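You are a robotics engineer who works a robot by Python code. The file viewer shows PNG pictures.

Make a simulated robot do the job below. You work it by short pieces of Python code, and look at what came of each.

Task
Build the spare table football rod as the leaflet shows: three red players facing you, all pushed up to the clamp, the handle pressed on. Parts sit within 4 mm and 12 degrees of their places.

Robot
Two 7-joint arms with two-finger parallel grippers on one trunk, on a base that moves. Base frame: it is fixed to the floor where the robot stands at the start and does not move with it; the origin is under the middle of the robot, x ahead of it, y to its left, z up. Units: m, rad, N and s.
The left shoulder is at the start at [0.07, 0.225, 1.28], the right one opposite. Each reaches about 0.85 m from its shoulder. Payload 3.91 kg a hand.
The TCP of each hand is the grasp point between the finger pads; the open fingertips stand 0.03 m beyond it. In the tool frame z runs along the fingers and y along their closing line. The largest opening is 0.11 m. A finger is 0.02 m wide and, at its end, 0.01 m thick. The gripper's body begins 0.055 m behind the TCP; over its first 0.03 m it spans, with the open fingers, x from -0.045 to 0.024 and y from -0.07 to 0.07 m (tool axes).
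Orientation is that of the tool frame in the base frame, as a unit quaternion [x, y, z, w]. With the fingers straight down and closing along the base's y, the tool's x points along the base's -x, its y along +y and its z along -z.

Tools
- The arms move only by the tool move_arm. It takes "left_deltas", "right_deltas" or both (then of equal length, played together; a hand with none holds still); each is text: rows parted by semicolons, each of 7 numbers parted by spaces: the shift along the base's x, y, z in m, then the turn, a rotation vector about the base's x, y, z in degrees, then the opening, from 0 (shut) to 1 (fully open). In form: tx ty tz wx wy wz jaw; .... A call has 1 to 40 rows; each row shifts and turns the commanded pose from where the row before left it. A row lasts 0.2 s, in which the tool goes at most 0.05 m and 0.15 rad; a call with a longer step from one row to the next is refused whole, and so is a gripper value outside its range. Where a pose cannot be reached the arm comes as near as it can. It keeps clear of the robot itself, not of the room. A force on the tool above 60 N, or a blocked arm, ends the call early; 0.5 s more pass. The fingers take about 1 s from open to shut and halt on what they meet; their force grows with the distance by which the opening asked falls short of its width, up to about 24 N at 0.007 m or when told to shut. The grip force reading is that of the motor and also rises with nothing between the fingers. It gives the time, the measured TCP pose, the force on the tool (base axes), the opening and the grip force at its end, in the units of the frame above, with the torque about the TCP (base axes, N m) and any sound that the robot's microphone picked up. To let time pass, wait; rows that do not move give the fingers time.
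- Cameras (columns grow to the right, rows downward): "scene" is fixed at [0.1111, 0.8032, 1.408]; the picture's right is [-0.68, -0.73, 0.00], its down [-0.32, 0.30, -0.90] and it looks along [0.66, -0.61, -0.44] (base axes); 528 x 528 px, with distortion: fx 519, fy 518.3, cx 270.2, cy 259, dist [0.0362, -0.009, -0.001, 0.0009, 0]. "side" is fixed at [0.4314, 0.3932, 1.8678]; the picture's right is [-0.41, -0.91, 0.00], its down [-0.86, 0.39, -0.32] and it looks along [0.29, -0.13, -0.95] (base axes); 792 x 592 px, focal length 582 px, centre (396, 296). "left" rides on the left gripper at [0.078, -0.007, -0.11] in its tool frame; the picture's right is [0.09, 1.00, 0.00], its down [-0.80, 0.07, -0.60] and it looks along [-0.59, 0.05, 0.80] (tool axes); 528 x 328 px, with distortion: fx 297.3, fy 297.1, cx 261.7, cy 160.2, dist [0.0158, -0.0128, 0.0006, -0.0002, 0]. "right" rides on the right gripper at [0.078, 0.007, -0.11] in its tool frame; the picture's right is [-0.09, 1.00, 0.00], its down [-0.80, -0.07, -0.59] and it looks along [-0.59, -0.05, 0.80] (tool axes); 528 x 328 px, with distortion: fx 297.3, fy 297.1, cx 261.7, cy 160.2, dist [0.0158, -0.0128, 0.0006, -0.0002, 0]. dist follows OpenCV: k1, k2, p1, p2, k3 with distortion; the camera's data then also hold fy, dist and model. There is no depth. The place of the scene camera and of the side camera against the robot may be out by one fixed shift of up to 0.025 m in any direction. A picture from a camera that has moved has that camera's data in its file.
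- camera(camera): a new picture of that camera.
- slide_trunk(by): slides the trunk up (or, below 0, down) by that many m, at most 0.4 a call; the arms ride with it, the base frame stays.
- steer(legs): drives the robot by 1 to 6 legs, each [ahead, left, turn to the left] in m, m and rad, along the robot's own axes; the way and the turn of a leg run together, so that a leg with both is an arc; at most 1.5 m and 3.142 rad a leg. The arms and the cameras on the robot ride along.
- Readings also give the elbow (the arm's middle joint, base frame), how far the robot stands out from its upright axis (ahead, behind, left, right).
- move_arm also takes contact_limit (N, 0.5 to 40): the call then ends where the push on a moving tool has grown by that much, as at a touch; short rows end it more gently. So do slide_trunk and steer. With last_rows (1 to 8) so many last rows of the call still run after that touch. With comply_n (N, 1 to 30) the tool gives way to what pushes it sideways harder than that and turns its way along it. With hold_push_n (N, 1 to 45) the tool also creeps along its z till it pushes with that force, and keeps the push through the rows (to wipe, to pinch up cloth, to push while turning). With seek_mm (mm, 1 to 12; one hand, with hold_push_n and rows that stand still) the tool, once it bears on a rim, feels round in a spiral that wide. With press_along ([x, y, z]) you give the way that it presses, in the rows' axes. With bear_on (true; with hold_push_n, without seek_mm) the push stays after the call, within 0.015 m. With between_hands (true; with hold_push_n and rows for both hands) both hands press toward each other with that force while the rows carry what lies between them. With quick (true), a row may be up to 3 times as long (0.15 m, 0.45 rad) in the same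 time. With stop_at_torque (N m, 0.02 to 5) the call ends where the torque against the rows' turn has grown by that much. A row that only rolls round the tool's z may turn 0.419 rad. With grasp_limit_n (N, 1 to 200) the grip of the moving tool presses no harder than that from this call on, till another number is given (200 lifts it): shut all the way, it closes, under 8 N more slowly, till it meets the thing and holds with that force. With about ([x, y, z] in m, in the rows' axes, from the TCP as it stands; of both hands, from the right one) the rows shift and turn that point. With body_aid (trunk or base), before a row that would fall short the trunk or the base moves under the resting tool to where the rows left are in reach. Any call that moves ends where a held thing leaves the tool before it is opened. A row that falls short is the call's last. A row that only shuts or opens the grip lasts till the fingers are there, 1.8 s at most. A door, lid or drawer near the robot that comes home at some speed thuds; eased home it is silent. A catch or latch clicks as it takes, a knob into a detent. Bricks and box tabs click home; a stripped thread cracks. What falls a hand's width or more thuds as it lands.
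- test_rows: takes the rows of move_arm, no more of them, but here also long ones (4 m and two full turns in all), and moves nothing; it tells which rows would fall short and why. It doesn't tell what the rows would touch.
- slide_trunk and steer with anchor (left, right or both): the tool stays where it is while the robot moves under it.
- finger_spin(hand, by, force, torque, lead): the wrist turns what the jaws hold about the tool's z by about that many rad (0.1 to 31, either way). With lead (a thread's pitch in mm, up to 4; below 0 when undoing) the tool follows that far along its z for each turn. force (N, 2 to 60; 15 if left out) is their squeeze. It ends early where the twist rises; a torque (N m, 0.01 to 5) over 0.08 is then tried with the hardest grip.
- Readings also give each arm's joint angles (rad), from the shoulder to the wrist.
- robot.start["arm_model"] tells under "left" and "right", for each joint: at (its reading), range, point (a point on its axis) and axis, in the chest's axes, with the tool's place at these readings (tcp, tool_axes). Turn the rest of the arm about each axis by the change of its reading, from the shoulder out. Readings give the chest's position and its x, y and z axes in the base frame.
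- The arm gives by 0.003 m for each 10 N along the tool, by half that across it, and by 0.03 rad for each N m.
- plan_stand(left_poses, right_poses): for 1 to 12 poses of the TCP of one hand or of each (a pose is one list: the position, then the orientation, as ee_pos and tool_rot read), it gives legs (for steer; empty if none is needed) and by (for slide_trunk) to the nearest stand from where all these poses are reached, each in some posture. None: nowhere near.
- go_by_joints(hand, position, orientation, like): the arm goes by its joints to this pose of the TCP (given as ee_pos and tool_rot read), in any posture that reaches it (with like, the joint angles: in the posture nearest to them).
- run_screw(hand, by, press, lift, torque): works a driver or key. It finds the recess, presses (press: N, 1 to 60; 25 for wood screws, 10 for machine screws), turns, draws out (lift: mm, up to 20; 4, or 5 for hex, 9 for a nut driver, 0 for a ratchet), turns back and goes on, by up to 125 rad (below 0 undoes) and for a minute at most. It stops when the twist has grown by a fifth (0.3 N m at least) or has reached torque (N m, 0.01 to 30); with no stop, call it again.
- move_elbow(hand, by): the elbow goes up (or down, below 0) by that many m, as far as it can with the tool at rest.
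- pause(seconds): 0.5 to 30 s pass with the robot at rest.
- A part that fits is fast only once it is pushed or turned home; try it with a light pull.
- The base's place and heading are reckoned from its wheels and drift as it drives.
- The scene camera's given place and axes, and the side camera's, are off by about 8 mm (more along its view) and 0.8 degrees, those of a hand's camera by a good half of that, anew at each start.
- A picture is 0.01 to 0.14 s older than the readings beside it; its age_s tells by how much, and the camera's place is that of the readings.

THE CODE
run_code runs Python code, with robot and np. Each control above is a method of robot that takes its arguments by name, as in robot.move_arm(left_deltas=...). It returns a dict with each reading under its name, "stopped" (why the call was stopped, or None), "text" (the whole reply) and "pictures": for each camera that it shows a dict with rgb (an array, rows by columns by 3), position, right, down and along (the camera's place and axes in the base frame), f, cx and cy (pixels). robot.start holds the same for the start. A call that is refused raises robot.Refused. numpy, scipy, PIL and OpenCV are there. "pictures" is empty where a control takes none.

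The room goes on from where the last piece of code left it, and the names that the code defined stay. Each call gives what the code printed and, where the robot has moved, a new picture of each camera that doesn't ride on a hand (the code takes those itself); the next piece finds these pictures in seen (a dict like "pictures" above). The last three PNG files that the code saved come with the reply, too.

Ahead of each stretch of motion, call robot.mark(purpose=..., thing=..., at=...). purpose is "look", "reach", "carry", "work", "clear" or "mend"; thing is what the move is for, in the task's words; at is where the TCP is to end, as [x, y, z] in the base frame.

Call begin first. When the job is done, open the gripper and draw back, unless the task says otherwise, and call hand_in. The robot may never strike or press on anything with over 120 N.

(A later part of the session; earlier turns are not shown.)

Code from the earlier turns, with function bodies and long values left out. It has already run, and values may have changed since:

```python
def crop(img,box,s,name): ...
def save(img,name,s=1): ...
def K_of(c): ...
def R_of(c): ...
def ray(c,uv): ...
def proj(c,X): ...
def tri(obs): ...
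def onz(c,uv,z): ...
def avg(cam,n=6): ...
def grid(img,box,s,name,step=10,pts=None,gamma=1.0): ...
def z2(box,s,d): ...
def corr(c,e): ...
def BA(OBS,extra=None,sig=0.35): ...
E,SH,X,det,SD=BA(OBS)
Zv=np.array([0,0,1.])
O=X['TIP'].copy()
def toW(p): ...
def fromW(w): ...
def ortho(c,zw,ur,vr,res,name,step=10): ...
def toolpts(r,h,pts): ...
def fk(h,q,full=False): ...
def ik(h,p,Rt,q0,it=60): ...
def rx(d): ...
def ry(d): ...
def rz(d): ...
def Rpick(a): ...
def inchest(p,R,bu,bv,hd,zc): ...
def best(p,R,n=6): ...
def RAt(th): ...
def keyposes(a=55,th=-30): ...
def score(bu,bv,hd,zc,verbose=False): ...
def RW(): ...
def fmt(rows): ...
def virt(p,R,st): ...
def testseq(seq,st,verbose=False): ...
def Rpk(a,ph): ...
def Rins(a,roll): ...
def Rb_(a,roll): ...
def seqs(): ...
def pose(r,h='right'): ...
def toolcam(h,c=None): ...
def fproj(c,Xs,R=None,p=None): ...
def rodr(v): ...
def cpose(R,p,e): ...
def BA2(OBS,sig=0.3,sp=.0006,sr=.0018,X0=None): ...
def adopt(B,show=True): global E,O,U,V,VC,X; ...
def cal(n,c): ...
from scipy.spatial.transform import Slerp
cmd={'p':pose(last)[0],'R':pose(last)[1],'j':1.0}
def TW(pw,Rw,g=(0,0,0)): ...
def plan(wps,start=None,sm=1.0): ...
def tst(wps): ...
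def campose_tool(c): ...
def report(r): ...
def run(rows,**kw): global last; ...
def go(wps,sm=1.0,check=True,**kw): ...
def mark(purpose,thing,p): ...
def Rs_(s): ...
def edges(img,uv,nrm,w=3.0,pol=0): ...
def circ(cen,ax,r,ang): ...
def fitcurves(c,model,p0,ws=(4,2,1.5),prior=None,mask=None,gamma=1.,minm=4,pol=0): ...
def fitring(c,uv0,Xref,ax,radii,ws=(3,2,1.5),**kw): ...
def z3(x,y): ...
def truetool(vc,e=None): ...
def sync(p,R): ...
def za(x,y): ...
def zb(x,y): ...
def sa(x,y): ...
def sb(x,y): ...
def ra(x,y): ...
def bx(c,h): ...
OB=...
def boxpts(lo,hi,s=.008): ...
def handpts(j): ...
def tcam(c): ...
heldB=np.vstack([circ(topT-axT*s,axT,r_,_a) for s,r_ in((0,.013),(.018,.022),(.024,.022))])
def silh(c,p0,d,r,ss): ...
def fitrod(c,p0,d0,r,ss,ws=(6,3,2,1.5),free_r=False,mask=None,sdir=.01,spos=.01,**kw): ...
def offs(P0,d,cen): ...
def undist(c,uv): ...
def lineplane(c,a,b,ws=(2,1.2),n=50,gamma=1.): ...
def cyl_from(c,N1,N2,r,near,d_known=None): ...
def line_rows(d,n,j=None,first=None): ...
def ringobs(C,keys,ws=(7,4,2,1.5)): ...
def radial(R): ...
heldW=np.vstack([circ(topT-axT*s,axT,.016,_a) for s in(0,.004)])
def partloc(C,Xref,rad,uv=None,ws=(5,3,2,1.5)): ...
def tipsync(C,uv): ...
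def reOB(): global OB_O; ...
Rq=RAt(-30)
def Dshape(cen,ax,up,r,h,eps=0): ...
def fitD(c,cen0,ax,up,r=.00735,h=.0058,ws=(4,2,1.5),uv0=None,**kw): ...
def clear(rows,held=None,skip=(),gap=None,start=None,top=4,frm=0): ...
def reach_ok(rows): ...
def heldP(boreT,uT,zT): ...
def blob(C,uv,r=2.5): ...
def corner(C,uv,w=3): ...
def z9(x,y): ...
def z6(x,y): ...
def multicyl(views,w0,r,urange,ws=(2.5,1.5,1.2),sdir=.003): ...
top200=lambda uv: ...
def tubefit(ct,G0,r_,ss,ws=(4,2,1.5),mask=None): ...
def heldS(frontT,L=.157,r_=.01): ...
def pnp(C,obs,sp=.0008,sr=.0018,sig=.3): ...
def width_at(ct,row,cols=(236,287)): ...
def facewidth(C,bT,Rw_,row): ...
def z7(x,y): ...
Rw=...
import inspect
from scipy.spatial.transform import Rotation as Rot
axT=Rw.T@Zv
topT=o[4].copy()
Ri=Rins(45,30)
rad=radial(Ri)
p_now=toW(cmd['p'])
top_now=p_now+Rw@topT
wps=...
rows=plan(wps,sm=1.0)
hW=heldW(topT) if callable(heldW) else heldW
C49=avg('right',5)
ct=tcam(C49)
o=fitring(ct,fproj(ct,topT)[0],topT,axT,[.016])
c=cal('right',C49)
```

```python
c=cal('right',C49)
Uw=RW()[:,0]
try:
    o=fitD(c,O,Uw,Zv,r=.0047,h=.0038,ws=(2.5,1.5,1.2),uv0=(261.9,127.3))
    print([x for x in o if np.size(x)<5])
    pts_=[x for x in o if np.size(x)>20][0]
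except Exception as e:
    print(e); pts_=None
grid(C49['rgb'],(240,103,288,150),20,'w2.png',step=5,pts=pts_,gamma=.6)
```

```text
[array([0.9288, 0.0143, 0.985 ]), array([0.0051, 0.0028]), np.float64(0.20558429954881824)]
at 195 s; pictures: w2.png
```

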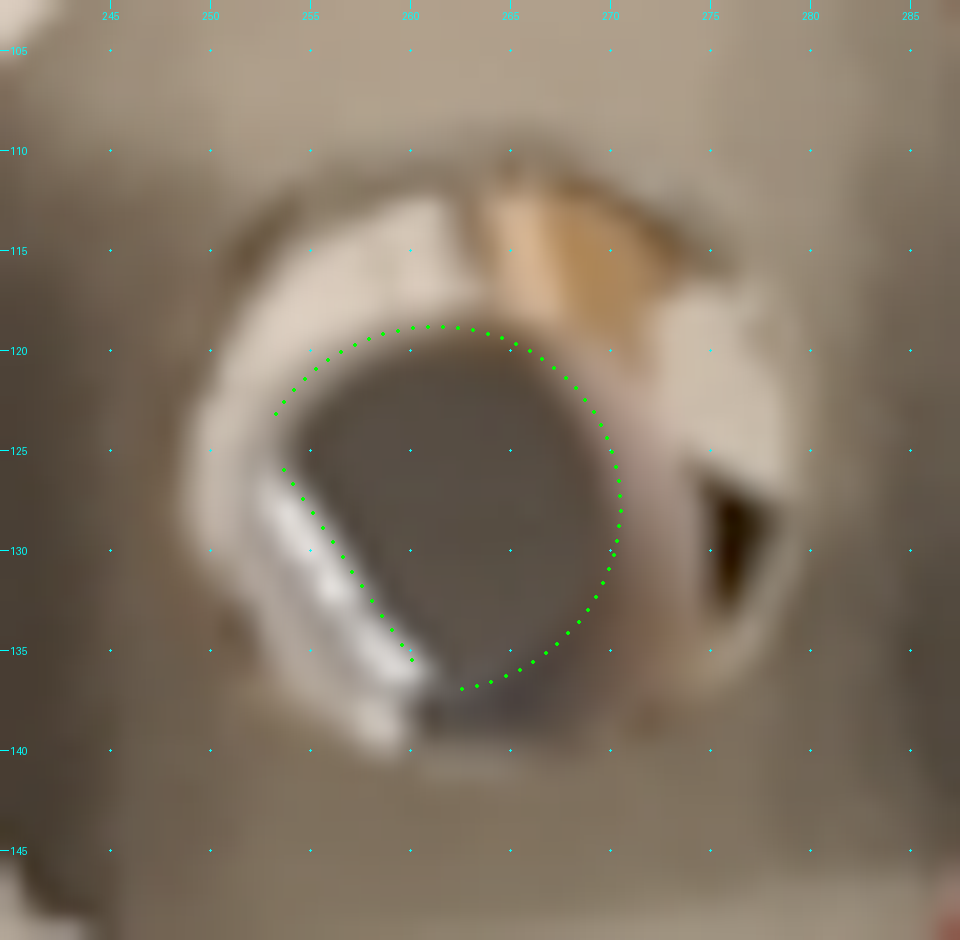

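```python
pt,Rt=tipsync(C49,(261.6,127.6))
sync(pt,Rt)
print('top now',(toW(cmd['p'])+RW().T@cmd['R']@topT)*1000)
wps=[(*TW(np.array([.006,0,0]),Ri,topT),0,.1),(*TW(np.array([-.032,0,0]),Ri,topT),0,.1)]
rows=plan(wps,sm=.5); print(len(rows)); print(np.round(np.array(rows)[:,:3]@RW()*1000,1))
print(clear(rows,gap=.031))
```

```text
tip seen-pred [ 0.  -0.5  0.8] true-cmd [ 1.2 -1.1 -1.8] [ 0.14 -0.15 -0.6 ]
top now [14.4039 -3.5188 -0.3105]
12
[[-1.8  0.8  0.1]
 [-3.9  1.8  0.1]
 [-4.1  1.1  0.1]
 [-4.3  0.   0. ]
 [-4.3 -0.   0. ]
 [-4.3 -0.   0. ]
 [-4.3  0.   0. ]
 [-4.3 -0.   0. ]
 [-4.3  0.   0. ]
 [-4.3 -0.   0. ]
 [-4.3  0.   0. ]
 [-2.   0.   0. ]]
clear: [(('k2', 'fing'), -0.8, 10), (('rod', 'fing'), 5.7, 1), (('rod', 'body'), 49.0, 11), (('k2', 'body'), 70.9, 11)] rows 12
-0.0008133095816968295
at 195 s; pictures: none, as the robot has not moved
```

```python
wps=[(*TW(np.array([.007,0,0]),Ri,topT),0,.1),(*TW(np.array([-.028,0,0]),Ri,topT),0,.1)]
rows=plan(wps,sm=.5)
print(clear(rows,gap=.031))
r=run(rows,contact_limit=10)
C50=avg('right',4)
grid(C50['rgb'],(200,70,330,190),8,'w2.png',step=5,gamma=.7)
print((toW(cmd['p'])+RW().T@cmd['R']@topT)*1000)
```

```text
clear: [(('k2', 'fing'), 1.1, 10), (('rod', 'fing'), 5.8, 1), (('rod', 'body'), 51.7, 10), (('k2', 'body'), 73.7, 10)] rows 11
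0.0010904545570495795
t 197.5 stop None err [-0.5  0.3  1.6] [-0.29  0.17 -0.06] W [-11.2 -13.1   9.5] F [-0.2 -0.1 -0.4] T [-0.05 -0.03  0.02] gap 0.031 23.8 q [ 1.5   1.69 -2.19  1.53  0.28  0.54  0.21]
    ["right joints allow a turn about the tool's z of: [2.967, -3.142]"]
[-28.   0.   0.]
at 197 s; pictures: scene, side, w2.png
```

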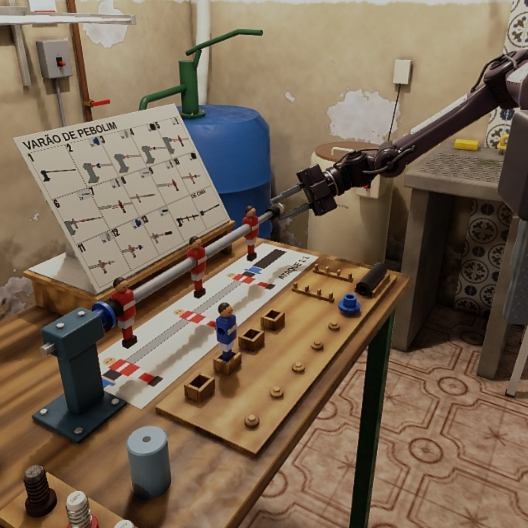

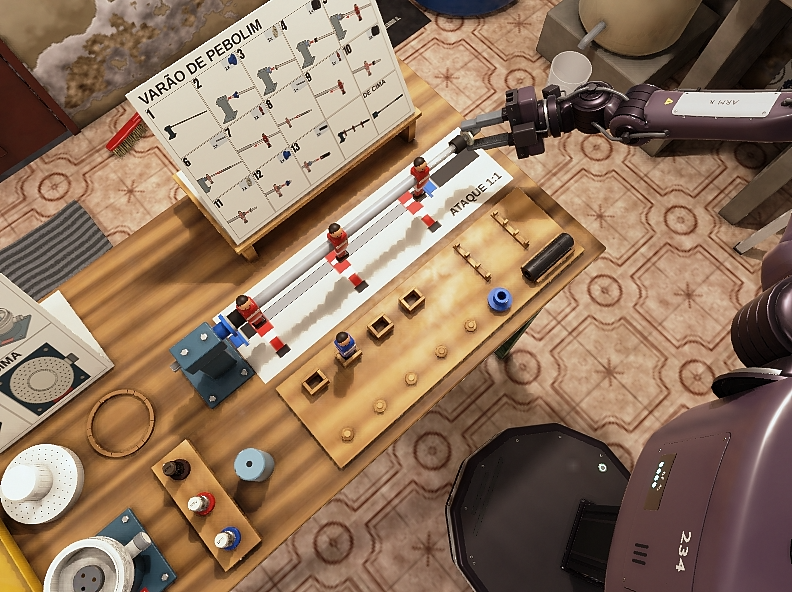

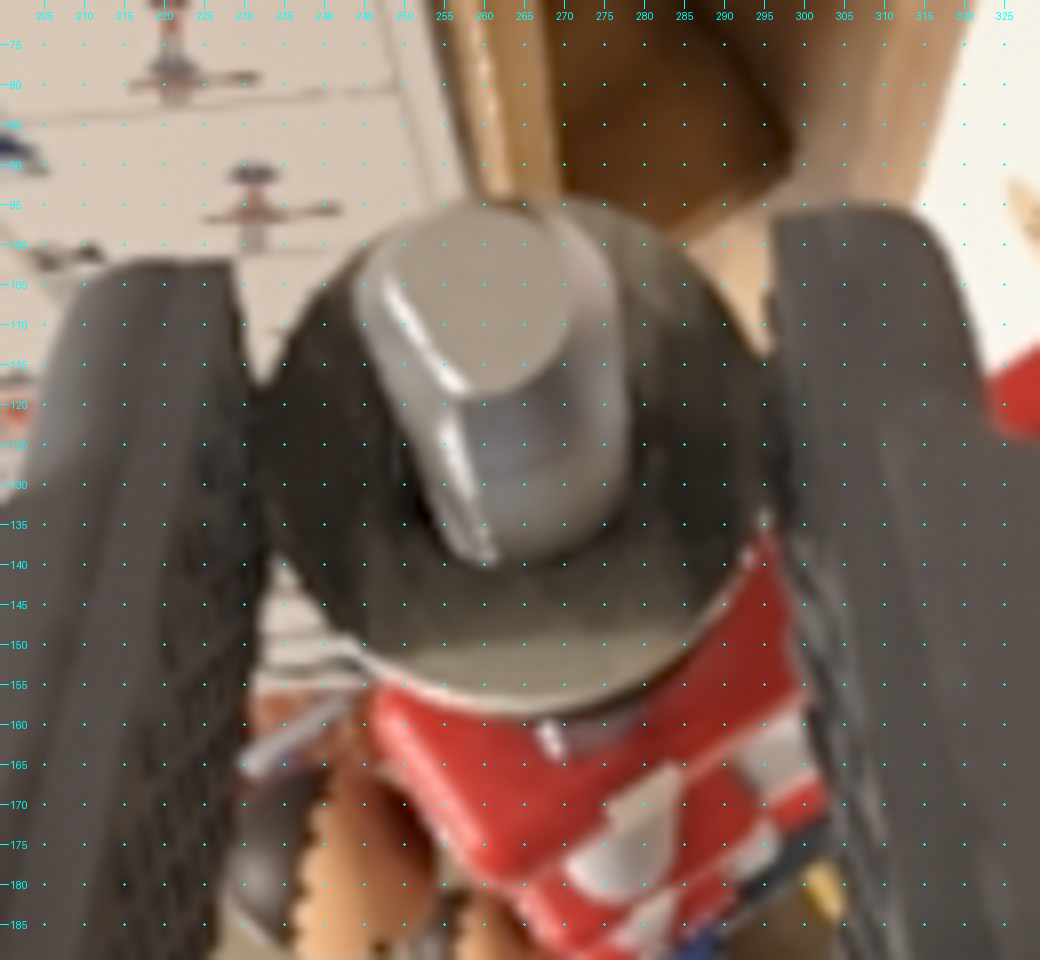

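```python
OB['w2r']=bx((-30,0,0),(2,16,16))
b2=toW(X['B2'])
Gb=np.array([.0005,0,.0190])
p0=toW(cmd['p'])
for ph in (35,45):
    Rb=Rpk(45,ph)
    zt=Ri[:,2]
    pre=b2-Rb[:,2]*.022+np.array([0,0,.016])
    qs=Slerp([0,1],Rot.from_matrix([Ri,Rb]))
    wps=[(*TW(p0-zt*.04,Ri),.41,.5),
         (*TW(np.array([-.03,-.12,.02]),qs(.45).as_matrix()),.43,1),
         (*TW(pre,Rb,Gb),.43,.8)]
    st=dict(cmd); st['j']=.41
    rows=plan(wps,start=st,sm=1.0)
    print(ph,len(rows),reach_ok(rows)); clear(rows,gap=.045,frm=1,start=st)
    t=robot.test_rows(right_deltas=';'.join(' '.join(f'{x:.5f}' for x in r_) for r_ in rows))
    print(t['text'][:600])
```

```text
35 20 True
clear: [(('w2r', 'fing'), 1.6, 1), (('k2', 'fing'), 11.7, 1), (('rod', 'fing'), 12.9, 1), (('B2', 'fing'), 17.8, 19)] rows 20
every row is in reach
45 20 True
clear: [(('w2r', 'fing'), 2.5, 1), (('k2', 'fing'), 12.6, 1), (('rod', 'fing'), 12.9, 1), (('B2', 'fing'), 18.1, 19)] rows 20
every row is in reach
at 197 s; pictures: scene, side
```

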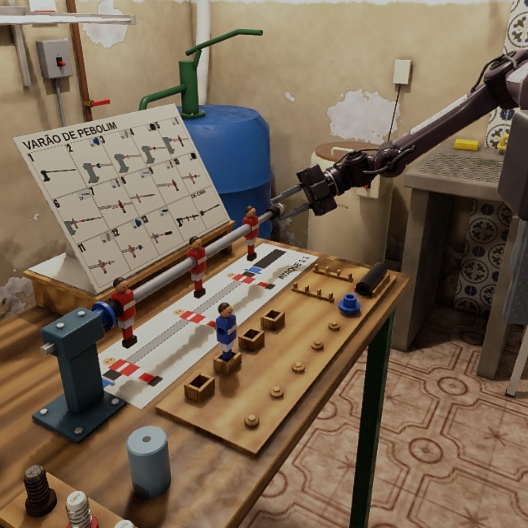

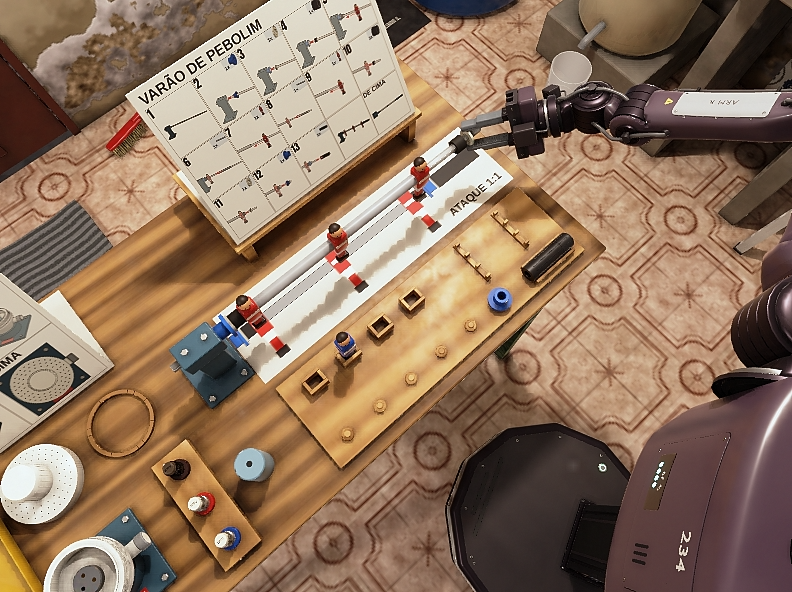

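```python
Rb=Rpk(45,42)
pre=b2-Rb[:,2]*.022+np.array([0,0,.016])
qs=Slerp([0,1],Rot.from_matrix([Ri,Rb]))
wps=[(*TW(p0-Ri[:,2]*.04,Ri),.41,.5),
     (*TW(np.array([-.03,-.12,.02]),qs(.45).as_matrix()),.41,1),
     (*TW(pre,Rb,Gb),.41,.8)]
st=dict(cmd); st['j']=.41
rows_all=plan(wps+[(*TW(b2,Rb,Gb),.41,.3)],start=st,sm=1.0)
cl=clear(rows_all,gap=.045,frm=3,start=st,skip=('B2',)); ok=reach_ok(rows_all); print(cl,ok)
if cl>.006 and ok:
    mark('clear','second washer',TW(p0-Ri[:,2]*.04,Ri)[0])
    r=run([np.r_[0,0,0,0,0,0,.41]])
    mark('reach','second bearing',TW(b2,Rb,Gb)[0])
    r=go(wps,sm=1.0)
    C51=avg('right',5)
    o=partloc(C51,X['B2'],[.0078,.013])
    grid(C51['rgb'],(190,40,350,180),6,'b2.png',step=10,pts=o[2])
```

```text
clear: [(('cr', 'fing'), 15.4, 22), (('tray', 'fing'), 18.7, 22), (('w2r', 'fing'), 20.7, 3), (('rod', 'fing'), 20.7, 3)] rows 23
0.015372419585536272 True
t 198.2 stop None err [-0.4  0.2  1.4] [-0.29  0.17 -0.06] W [-11.1 -13.1   9.3] F [-0.4  0.   0. ] T [ 0.   -0.03  0.01] gap 0.0449 0.0 q [ 1.5   1.69 -2.19  1.53  0.28  0.54  0.21]
    ["right joints allow a turn about the tool's z of: [2.967, -3.142]"]
t 203.3 stop None err [-1.1  2.   1.7] [-0.27 -0.1  -0.59] W [-141.4 -259.9  -45.7] F [-0.3 -0.2 -0.6] T [ 0.01 -0.    0.  ] gap 0.0449 0.0 q [ 0.92  1.88 -1.95  2.45  0.19 -0.35 -2.  ]
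    ["right joints allow a turn about the tool's z of: [5.061, -1.047]"]
ring [265.3 115.2] pred [265.2 114.9] [0.0075 0.0131] 0.22 true-cmd [-0.3  0.3  1.7]
at 203 s; pictures: scene, side, b2.png
```

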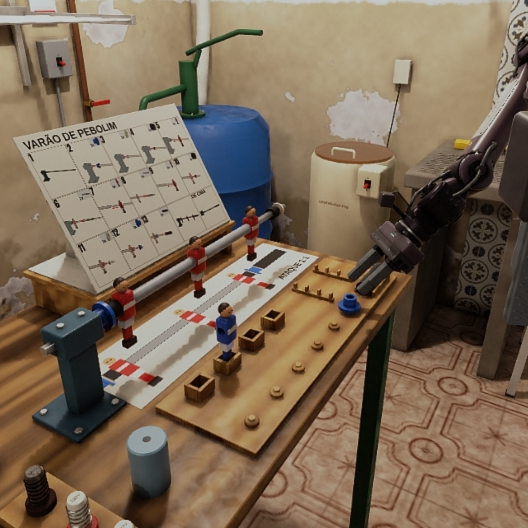

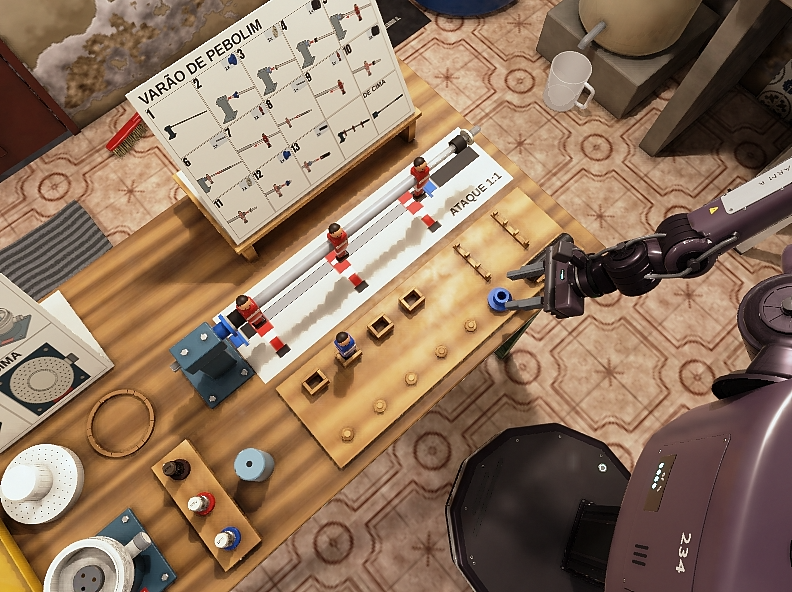

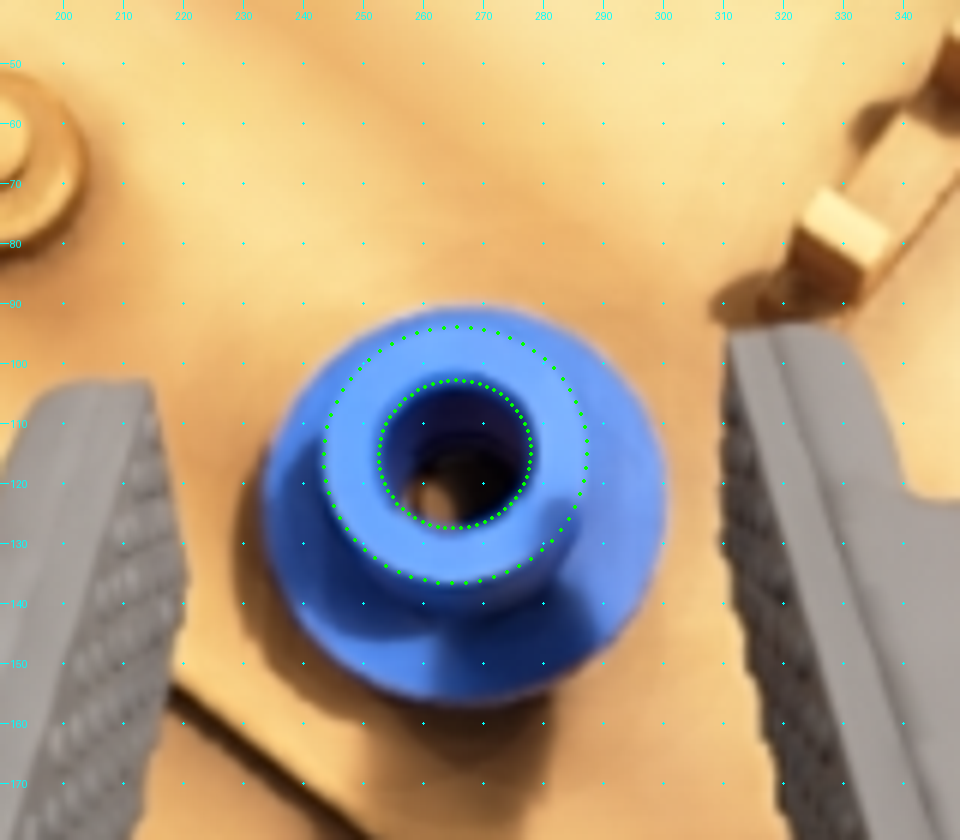

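```python
sync(o[0],o[1])
pg,Rg=TW(b2+[0,0,.0005],Rb,Gb)
r=go([(pg,Rg,.38,.35)],sm=.6)
if r['stopped'] is None:
    r=run([np.r_[0,0,0,0,0,0,0]])
C52=avg('right',5)
ct=tcam(C52)
axT=Rb.T@Zv
o=fitring(ct,fproj(ct,Gb)[0],Gb,axT,[.0076,.013])
print(o[0],o[1],o[2],o[4]*1000,(Gb)*1000)
o2=fitring(ct,fproj(ct,Gb-.018*axT)[0],Gb-.018*axT,axT,[.022])
print(o2[0],o2[1],o2[2],o2[4]*1000,(o[4]-.018*axT)*1000)
grid(C52['rgb'],(190,60,350,200),6,'b2.png',step=10,pts=np.vstack([o[3],o2[3]]))
```

```text
t 204.7 stop None err [-0.1 -0.   0.1] [ 0.54 -0.08  0.2 ] W [-150.8 -250.4  -78.3] F [-1.1  0.8  0.1] T [-0.02 -0.   -0.01] gap 0.0417 0.1 q [ 0.9   1.72 -2.    2.34  0.3  -0.38 -2.02]
    ["right joints allow a turn about the tool's z of: [5.061, -0.873]"]
t 205.9 stop None err [-0.3  0.1 -0.2] [ 0.39 -0.12  0.17] W [-151.  -250.2  -78.6] F [-0.  -0.4  0.3] T [-0.   -0.01  0.02] gap 0.025 23.7 q [ 0.9   1.72 -2.    2.34  0.3  -0.38 -2.02]
    ["right joints allow a turn about the tool's z of: [5.061, -0.873]"]
(np.float64(263.60363356137293), np.float64(126.02019096575371)) [0.0074 0.0131] 0.3442743737881122 [ 0.693   0.1491 19.193 ] [ 0.5  0.  19. ]
(np.float64(264.9747126544902), np.float64(134.9644680835362)) [0.022] 0.44330559069821673 [-12.2022  -0.2707  31.7537] [-12.0349   0.1491  31.921 ]
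at 206 s; pictures: scene, side, b2.png
```

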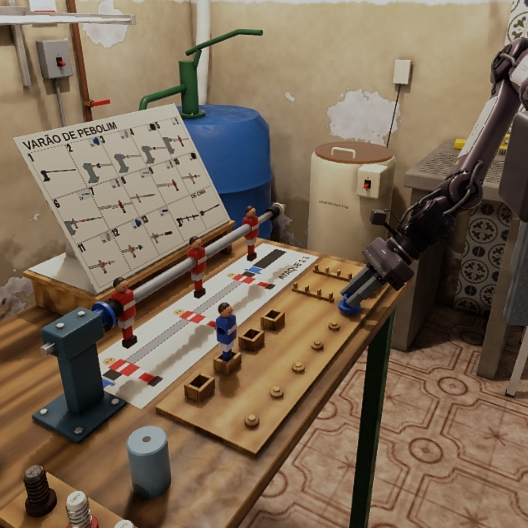

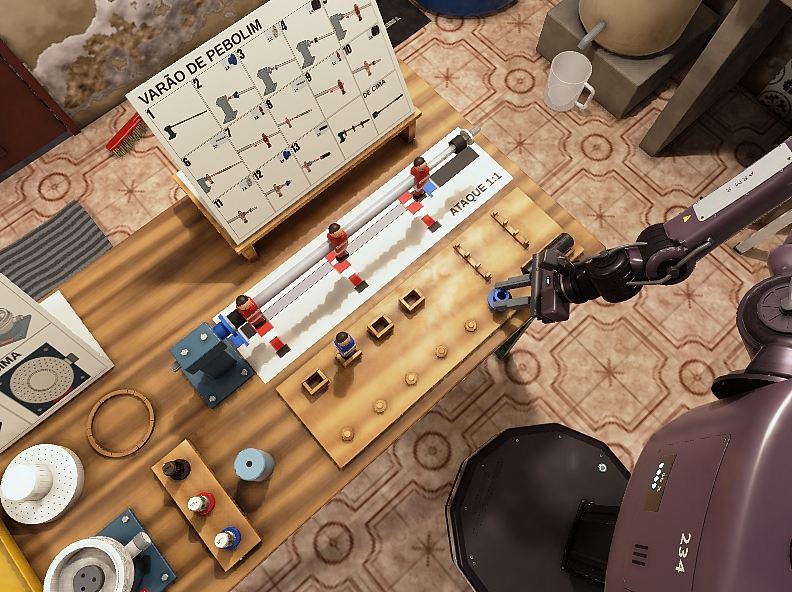

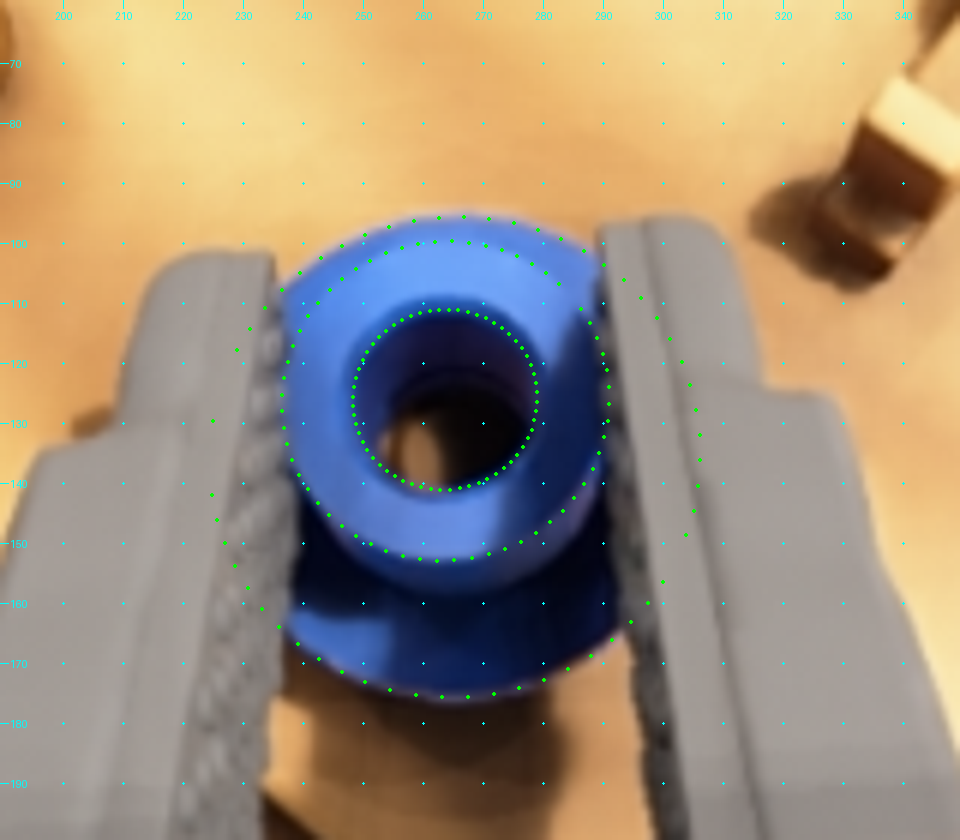

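```python
topT=np.array([.0006,.0001,.0191]); frontT=topT-.024*axT
e1=np.array([0,1.,0]); e2=np.cross(axT,e1)
th=np.linspace(0,2*np.pi,20,endpoint=False)
ring=lambda c_,r_: c_+r_*(np.outer(np.cos(th),e1)+np.outer(np.sin(th),e2))
hB2=np.vstack([ring(topT,.013),ring(topT-.018*axT,.022),ring(frontT,.022),frontT])
OB.pop('B2')
rad=radial(Ri)
front_now=toW(cmd['p'])+Rb@frontT
wps=[(*TW(front_now+[0,0,.032],Rb,frontT),0,.5),
     (*TW(np.array([.04,0,0])+rad*.045,Ri,frontT),0,1),
     (*TW(np.array([.009,0,0])+rad*.0052+Ri[:,1]*.001,Ri,frontT),0,.5)]
rows=plan(wps,sm=1.0); ok=reach_ok(rows); cl=clear(rows,held=hB2,gap=.025,frm=2); print(ok,cl)
print(np.round(np.array(rows)[:5,:3]@RW()*1000,1), np.round(np.array(rows)[:5,3:6],1))
```

```text
clear: [(('rod', 'held'), 9.0, 19), (('rod', 'fing'), 18.4, 19), (('cr', 'held'), 24.5, 2), (('H', 'held'), 25.8, 4)] rows 20
True 0.009000000000000008
[[-0.  -0.   3.9]
 [ 0.6  0.6 17.3]
 [ 8.5  7.5 13.3]
 [15.6 13.6  5.8]
 [16.  14.   5.3]] [[ 0.  -0.   0. ]
 [ 0.2  0.2 -0.2]
 [ 2.1  2.8 -2.1]
 [ 3.9  5.2 -3.8]
 [ 4.   5.3 -3.9]]
at 206 s; pictures: scene, side
```

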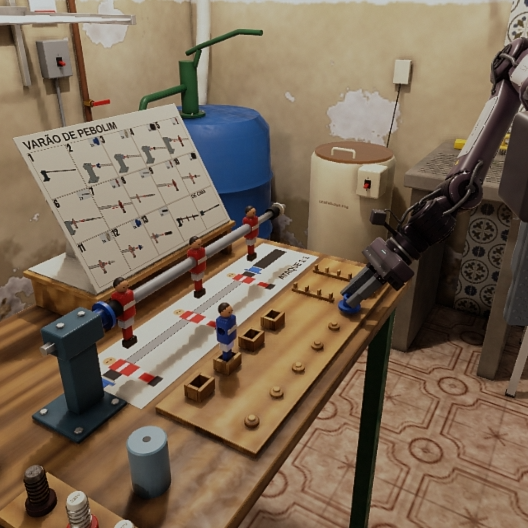

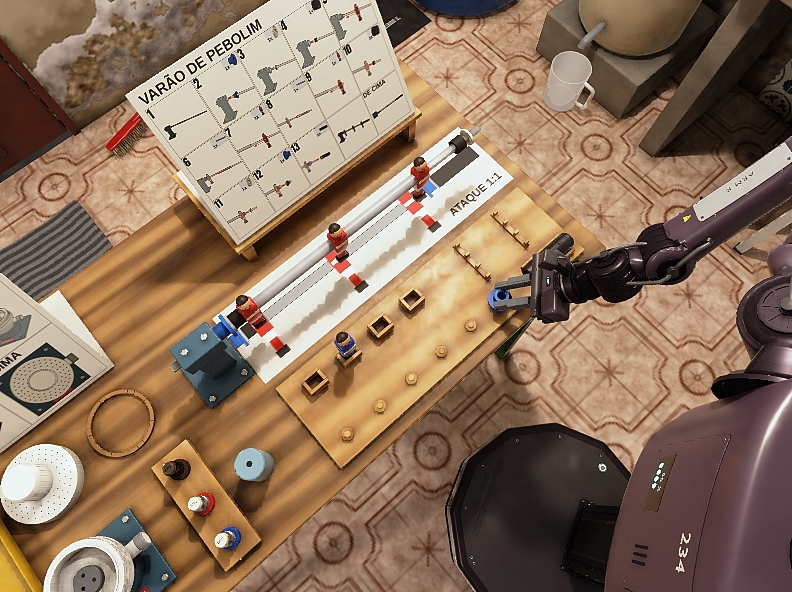

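```python
mark('carry','second bearing',TW(np.array([-.080,0,0]),Ri,topT)[0])
r=run(rows)
C53=avg('right',6)
ct=tcam(C53)
o=fitring(ct,fproj(ct,topT)[0],topT,axT,[.0076,.013])
print(o[0],o[1],o[2],o[4]*1000,topT*1000)
o2=fitring(ct,fproj(ct,topT-.018*axT)[0],topT-.018*axT,axT,[.022])
print(o2[0],o2[1],o2[2],o2[4]*1000,(topT-.018*axT)*1000)
c=cal('right',C53)
print(fproj(c,O))
grid(C53['rgb'],(215,85,315,185),10,'b2.png',step=5,pts=np.vstack([o[3],o2[3],fproj(c,O)]),gamma=.7)
```

```text
t 211.0 stop None err [ 1.3  1.1 -0.4] [ 0.07 -0.33 -0.42] W [ 47.3 -15.9   8.4] F [-0.1 -0.3 -0.2] T [-0.03 -0.01  0.03] gap 0.025 23.5 q [ 1.6   1.73 -2.29  1.41  0.3   0.68  0.21]
    ["right joints allow a turn about the tool's z of: [3.84, -3.316]"]
(np.float64(263.3228148810126), np.float64(125.6418880657435)) [0.0076 0.013 ] 0.33686515178188814 [ 0.8314  0.0259 19.3314] [ 0.6  0.1 19.1]
(np.float64(266.16421189470253), np.float64(134.26963435396328)) [0.0219] 0.2967332438211173 [-11.9658   0.391   31.99  ] [-12.1279   0.1     31.8279]
[[264.1098 132.0717]]
at 211 s; pictures: scene, side, b2.png
```

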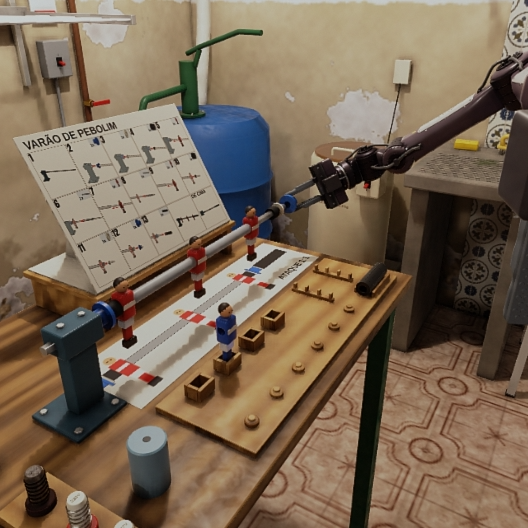

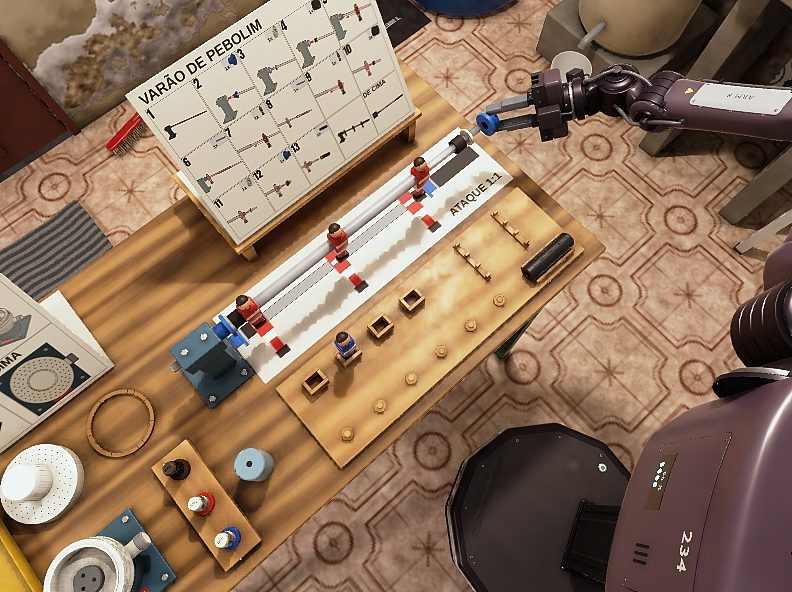

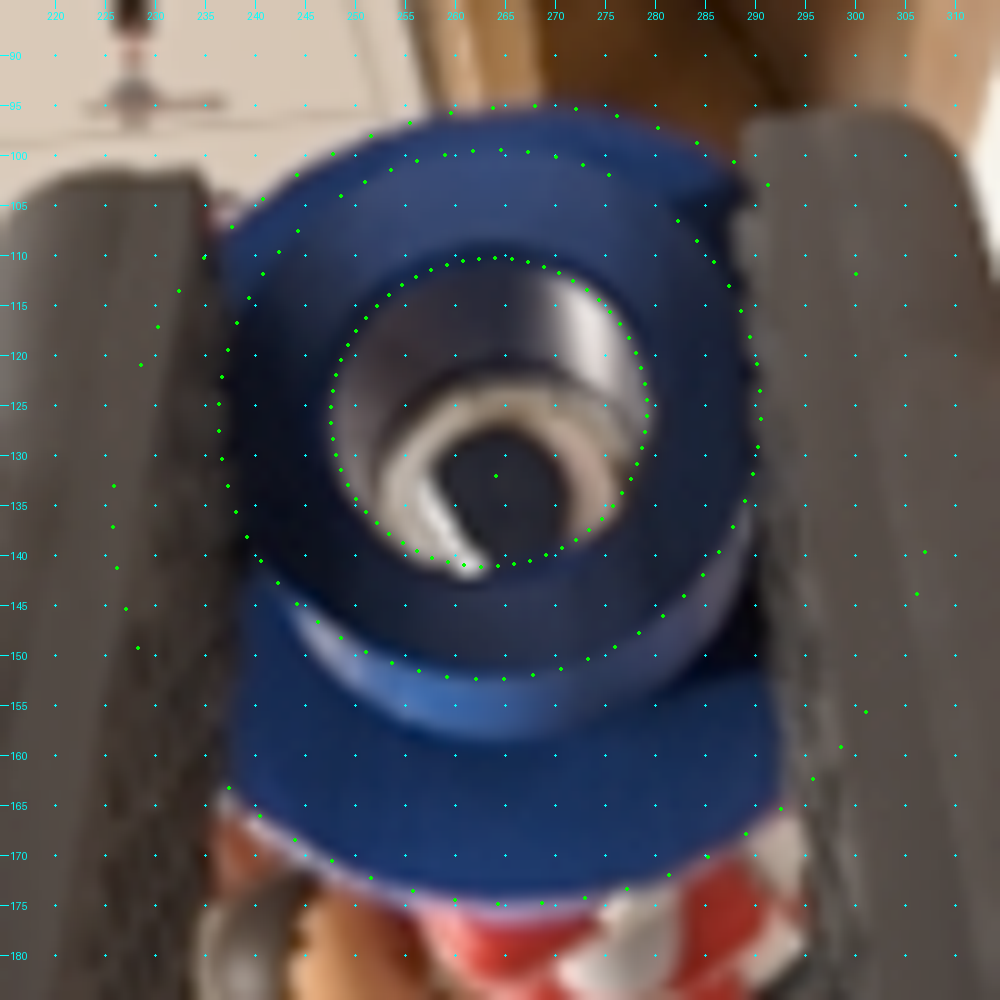

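```python
o3=fitD(c,O,Uw,Zv,r=.005,h=.003,ws=(2,1.5,1.2),uv0=(263.8,135.0))
print([x for x in o3 if np.size(x)<5]); uvt=fproj(c,o3[0])[0]; print(uvt)
grid(C53['rgb'],(244,115,284,150),20,'b2.png',step=5,pts=[x for x in o3 if np.size(x)>20][0],gamma=.6)
pt,Rt=tipsync(C53,(263.8,135.0))
```

```text
[array([0.928 , 0.0141, 0.9848]), array([0.0047, 0.0028]), np.float64(0.08709210065602736)]
[264.1195 134.5487]
tip seen-pred [ 0.  -1.4  1.1] true-cmd [ 1.6  0.5 -1.2] [ 0.17 -0.26 -0.34]
at 211 s; pictures: b2.png
```

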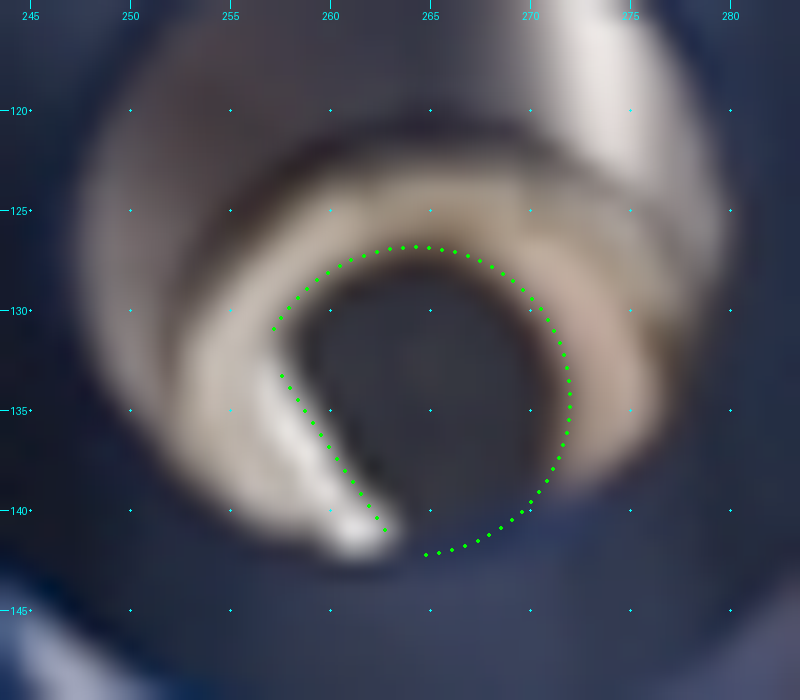

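```python
pt,Rt=tipsync(C53,(264.0,134.7)); sync(pt,Rt)
topT=np.array([.0007,.0001,.0192]); frontT=topT-.024*axT
print('front now',(toW(cmd['p'])+RW().T@cmd['R']@frontT)*1000)
OB.pop('k2',None); OB.pop('w2r',None)
wps=[(*TW(np.array([.003,0,0]),Ri,frontT),0,.1),(*TW(np.array([-.109,0,0]),Ri,frontT),0,.1)]
rows=plan(wps,sm=.4); print(len(rows)); print(np.round(np.array(rows)[:5,:3]@RW()*1000,1))
cl=clear(rows,gap=.025)
if cl>.003 and len(rows)<=40:
    r=run(rows,contact_limit=10)
    pm,Rm=pose(r)
    print('top',(toW(pm)+RW().T@Rm@topT)*1000)
```

```text
tip seen-pred [ 0.  -1.3  0.9] true-cmd [ 1.6  0.4 -1. ] [ 0.17 -0.26 -0.34]
front now [10.7004 -4.2372  0.4841]
28
[[-2.2  1.3 -0.2]
 [-3.8  2.3 -0.3]
 [-4.2  0.9 -0.1]
 [-4.4  0.   0. ]
 [-4.4 -0.   0. ]]
clear: [(('rod', 'fing'), 3.0, 18), (('rod', 'body'), 25.8, 24), (('p3', 'fing'), 27.8, 27), (('t2', 'fing'), 55.8, 27)] rows 28
at 211 s; pictures: none, as the robot has not moved
```

```python
r=run(rows,contact_limit=10)
pm,Rm=pose(r)
print('top',(toW(pm)+RW().T@Rm@topT)*1000)
C54=avg('right',4)
grid(C54['rgb'],(0,0,528,328),2,'b2.png',step=40,gamma=.8)
```

```text
t 216.9 stop None err [3.1 0.3 0.1] [ 0.07 -0.33 -0.42] W [-68.9 -11.8   7.3] F [6.8 0.1 1.1] T [ 0.03 -0.02  0.  ] gap 0.025 23.9 q [ 1.56  1.63 -2.24  1.63  0.27  0.37  0.18]
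    ["right joints allow a turn about the tool's z of: [2.793, -3.142]"]
top [-81.8132   0.451    0.0684]
at 217 s; pictures: scene, side, b2.png
```

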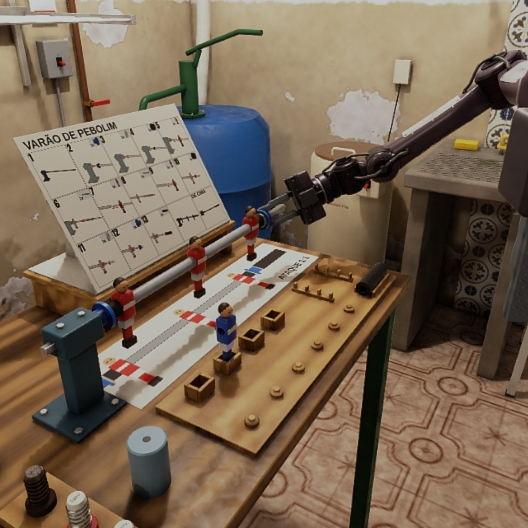

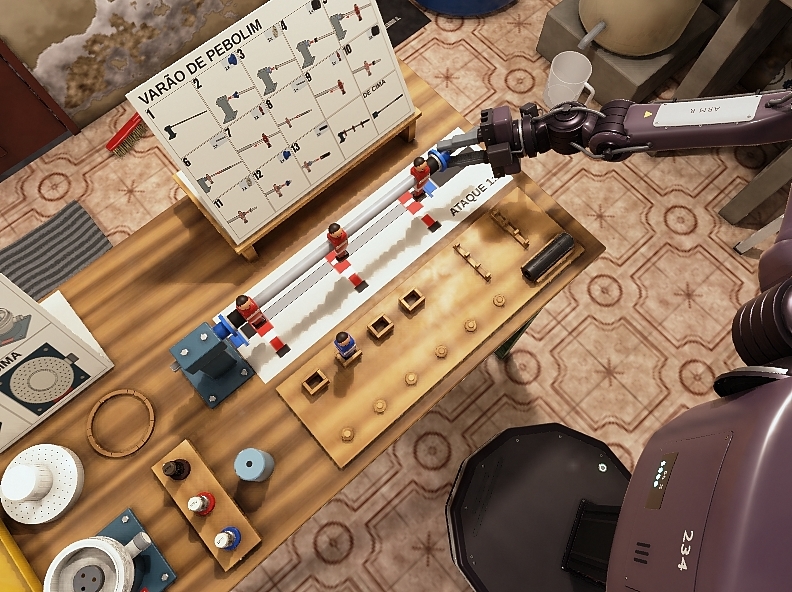

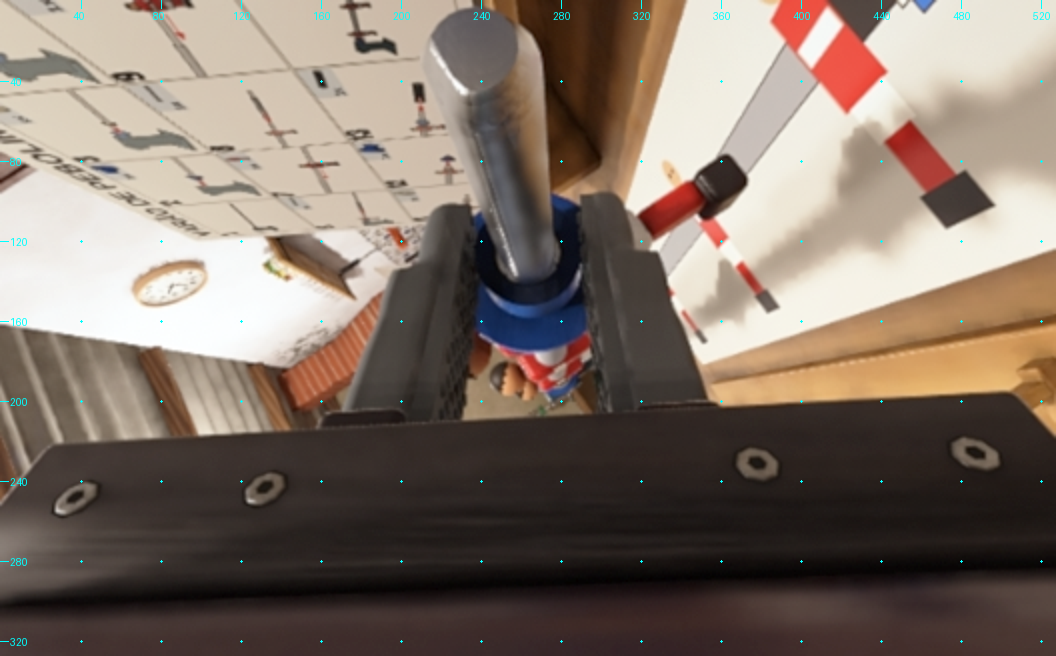

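```python
print(Rq, np.round(Rq@np.array([.078,.007,-.11]),4))
print({k:(np.round(v[0]*1000,1),np.round(v[1]*1000,1)) for k,v in OB.items()})
S1=avg('side',8); S0=avg('scene',8)
grid(S1['rgb'],(490,205,610,310),9,'s1.png',step=10,gamma=.7)
grid(S0['rgb'],(335,245,415,315),13,'s0.png',step=10,gamma=.7)
grid(S1['rgb'],(390,115,510,215),9,'s2.png',step=10,gamma=.8)
```

```text
[[ 0.866  0.    -0.5  ]
 [ 0.    -1.     0.   ]
 [-0.5    0.    -0.866]] [ 0.1225 -0.007   0.0563]
{'table': (array([-600.8,  149.7, -161.2]), array([671., 448.,  27.])), 'tray': (array([-264.8, -185.3, -130.2]), array([299. ,  89. ,   4.3])), 'rod': (array([-328.,    0.,    0.]), array([328.,   7.,   7.])), 'clamp': (array([-608.8,   -0.3,  -56.2]), array([36., 20., 78.])), 'leaf': (array([-245.8,  299.7,   48.8]), array([230., 180., 190.])), 'cyl': (array([-663.8, -180.3,  -97.2]), array([25., 25., 37.])), 'PB': (array([-428.8, -135.3,  -63.2]), array([15., 13., 63.])), 'H': (array([ -35. , -242.4, -107. ]), array([55., 17., 17.])), 's1': (array([-503.8, -135.3, -113.2]), array([20., 17., 13.])), 'sB': (array([-428.8, -135.3, -113.2]), array([20., 17., 13.])), 's3': (array([-354.3, -135.3, -113.2]), array([20., 17., 13.])), 's4': (array([-279.8, -135.3, -113.2]), array([20., 17., 13.])), 'g0': (array([-447.3, -240.3, -119.7]), array([10., 10.,  6.])), 'g1': (array([-375.4, -240.3, -119.7]), array([10., 10.,  6.])), 'g2': (array([-231.8, -240.3, -119.7]), array([10., 10.,  6.])), 'st': (array([-562.,    0.,    0.]), array([14., 22., 22.])), 'p1': (array([-512.,    0.,  -17.]), array([14., 12., 63.])), 'cr': (array([ -94., -152., -116.]), array([56., 46., 10.])), 't1': (array([-420.,    0.,    0.]), array([79., 10., 10.])), 'p2': (array([-328.,    0.,  -17.]), array([14., 12., 63.])), 't2': (array([-235.,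    0.,    0.]), array([79., 10., 10.])), 'p3': (array([-142.,    0.,  -17.]), array([14., 12., 63.]))}
at 217 s; pictures: s1.png, s0.png, s2.png
```

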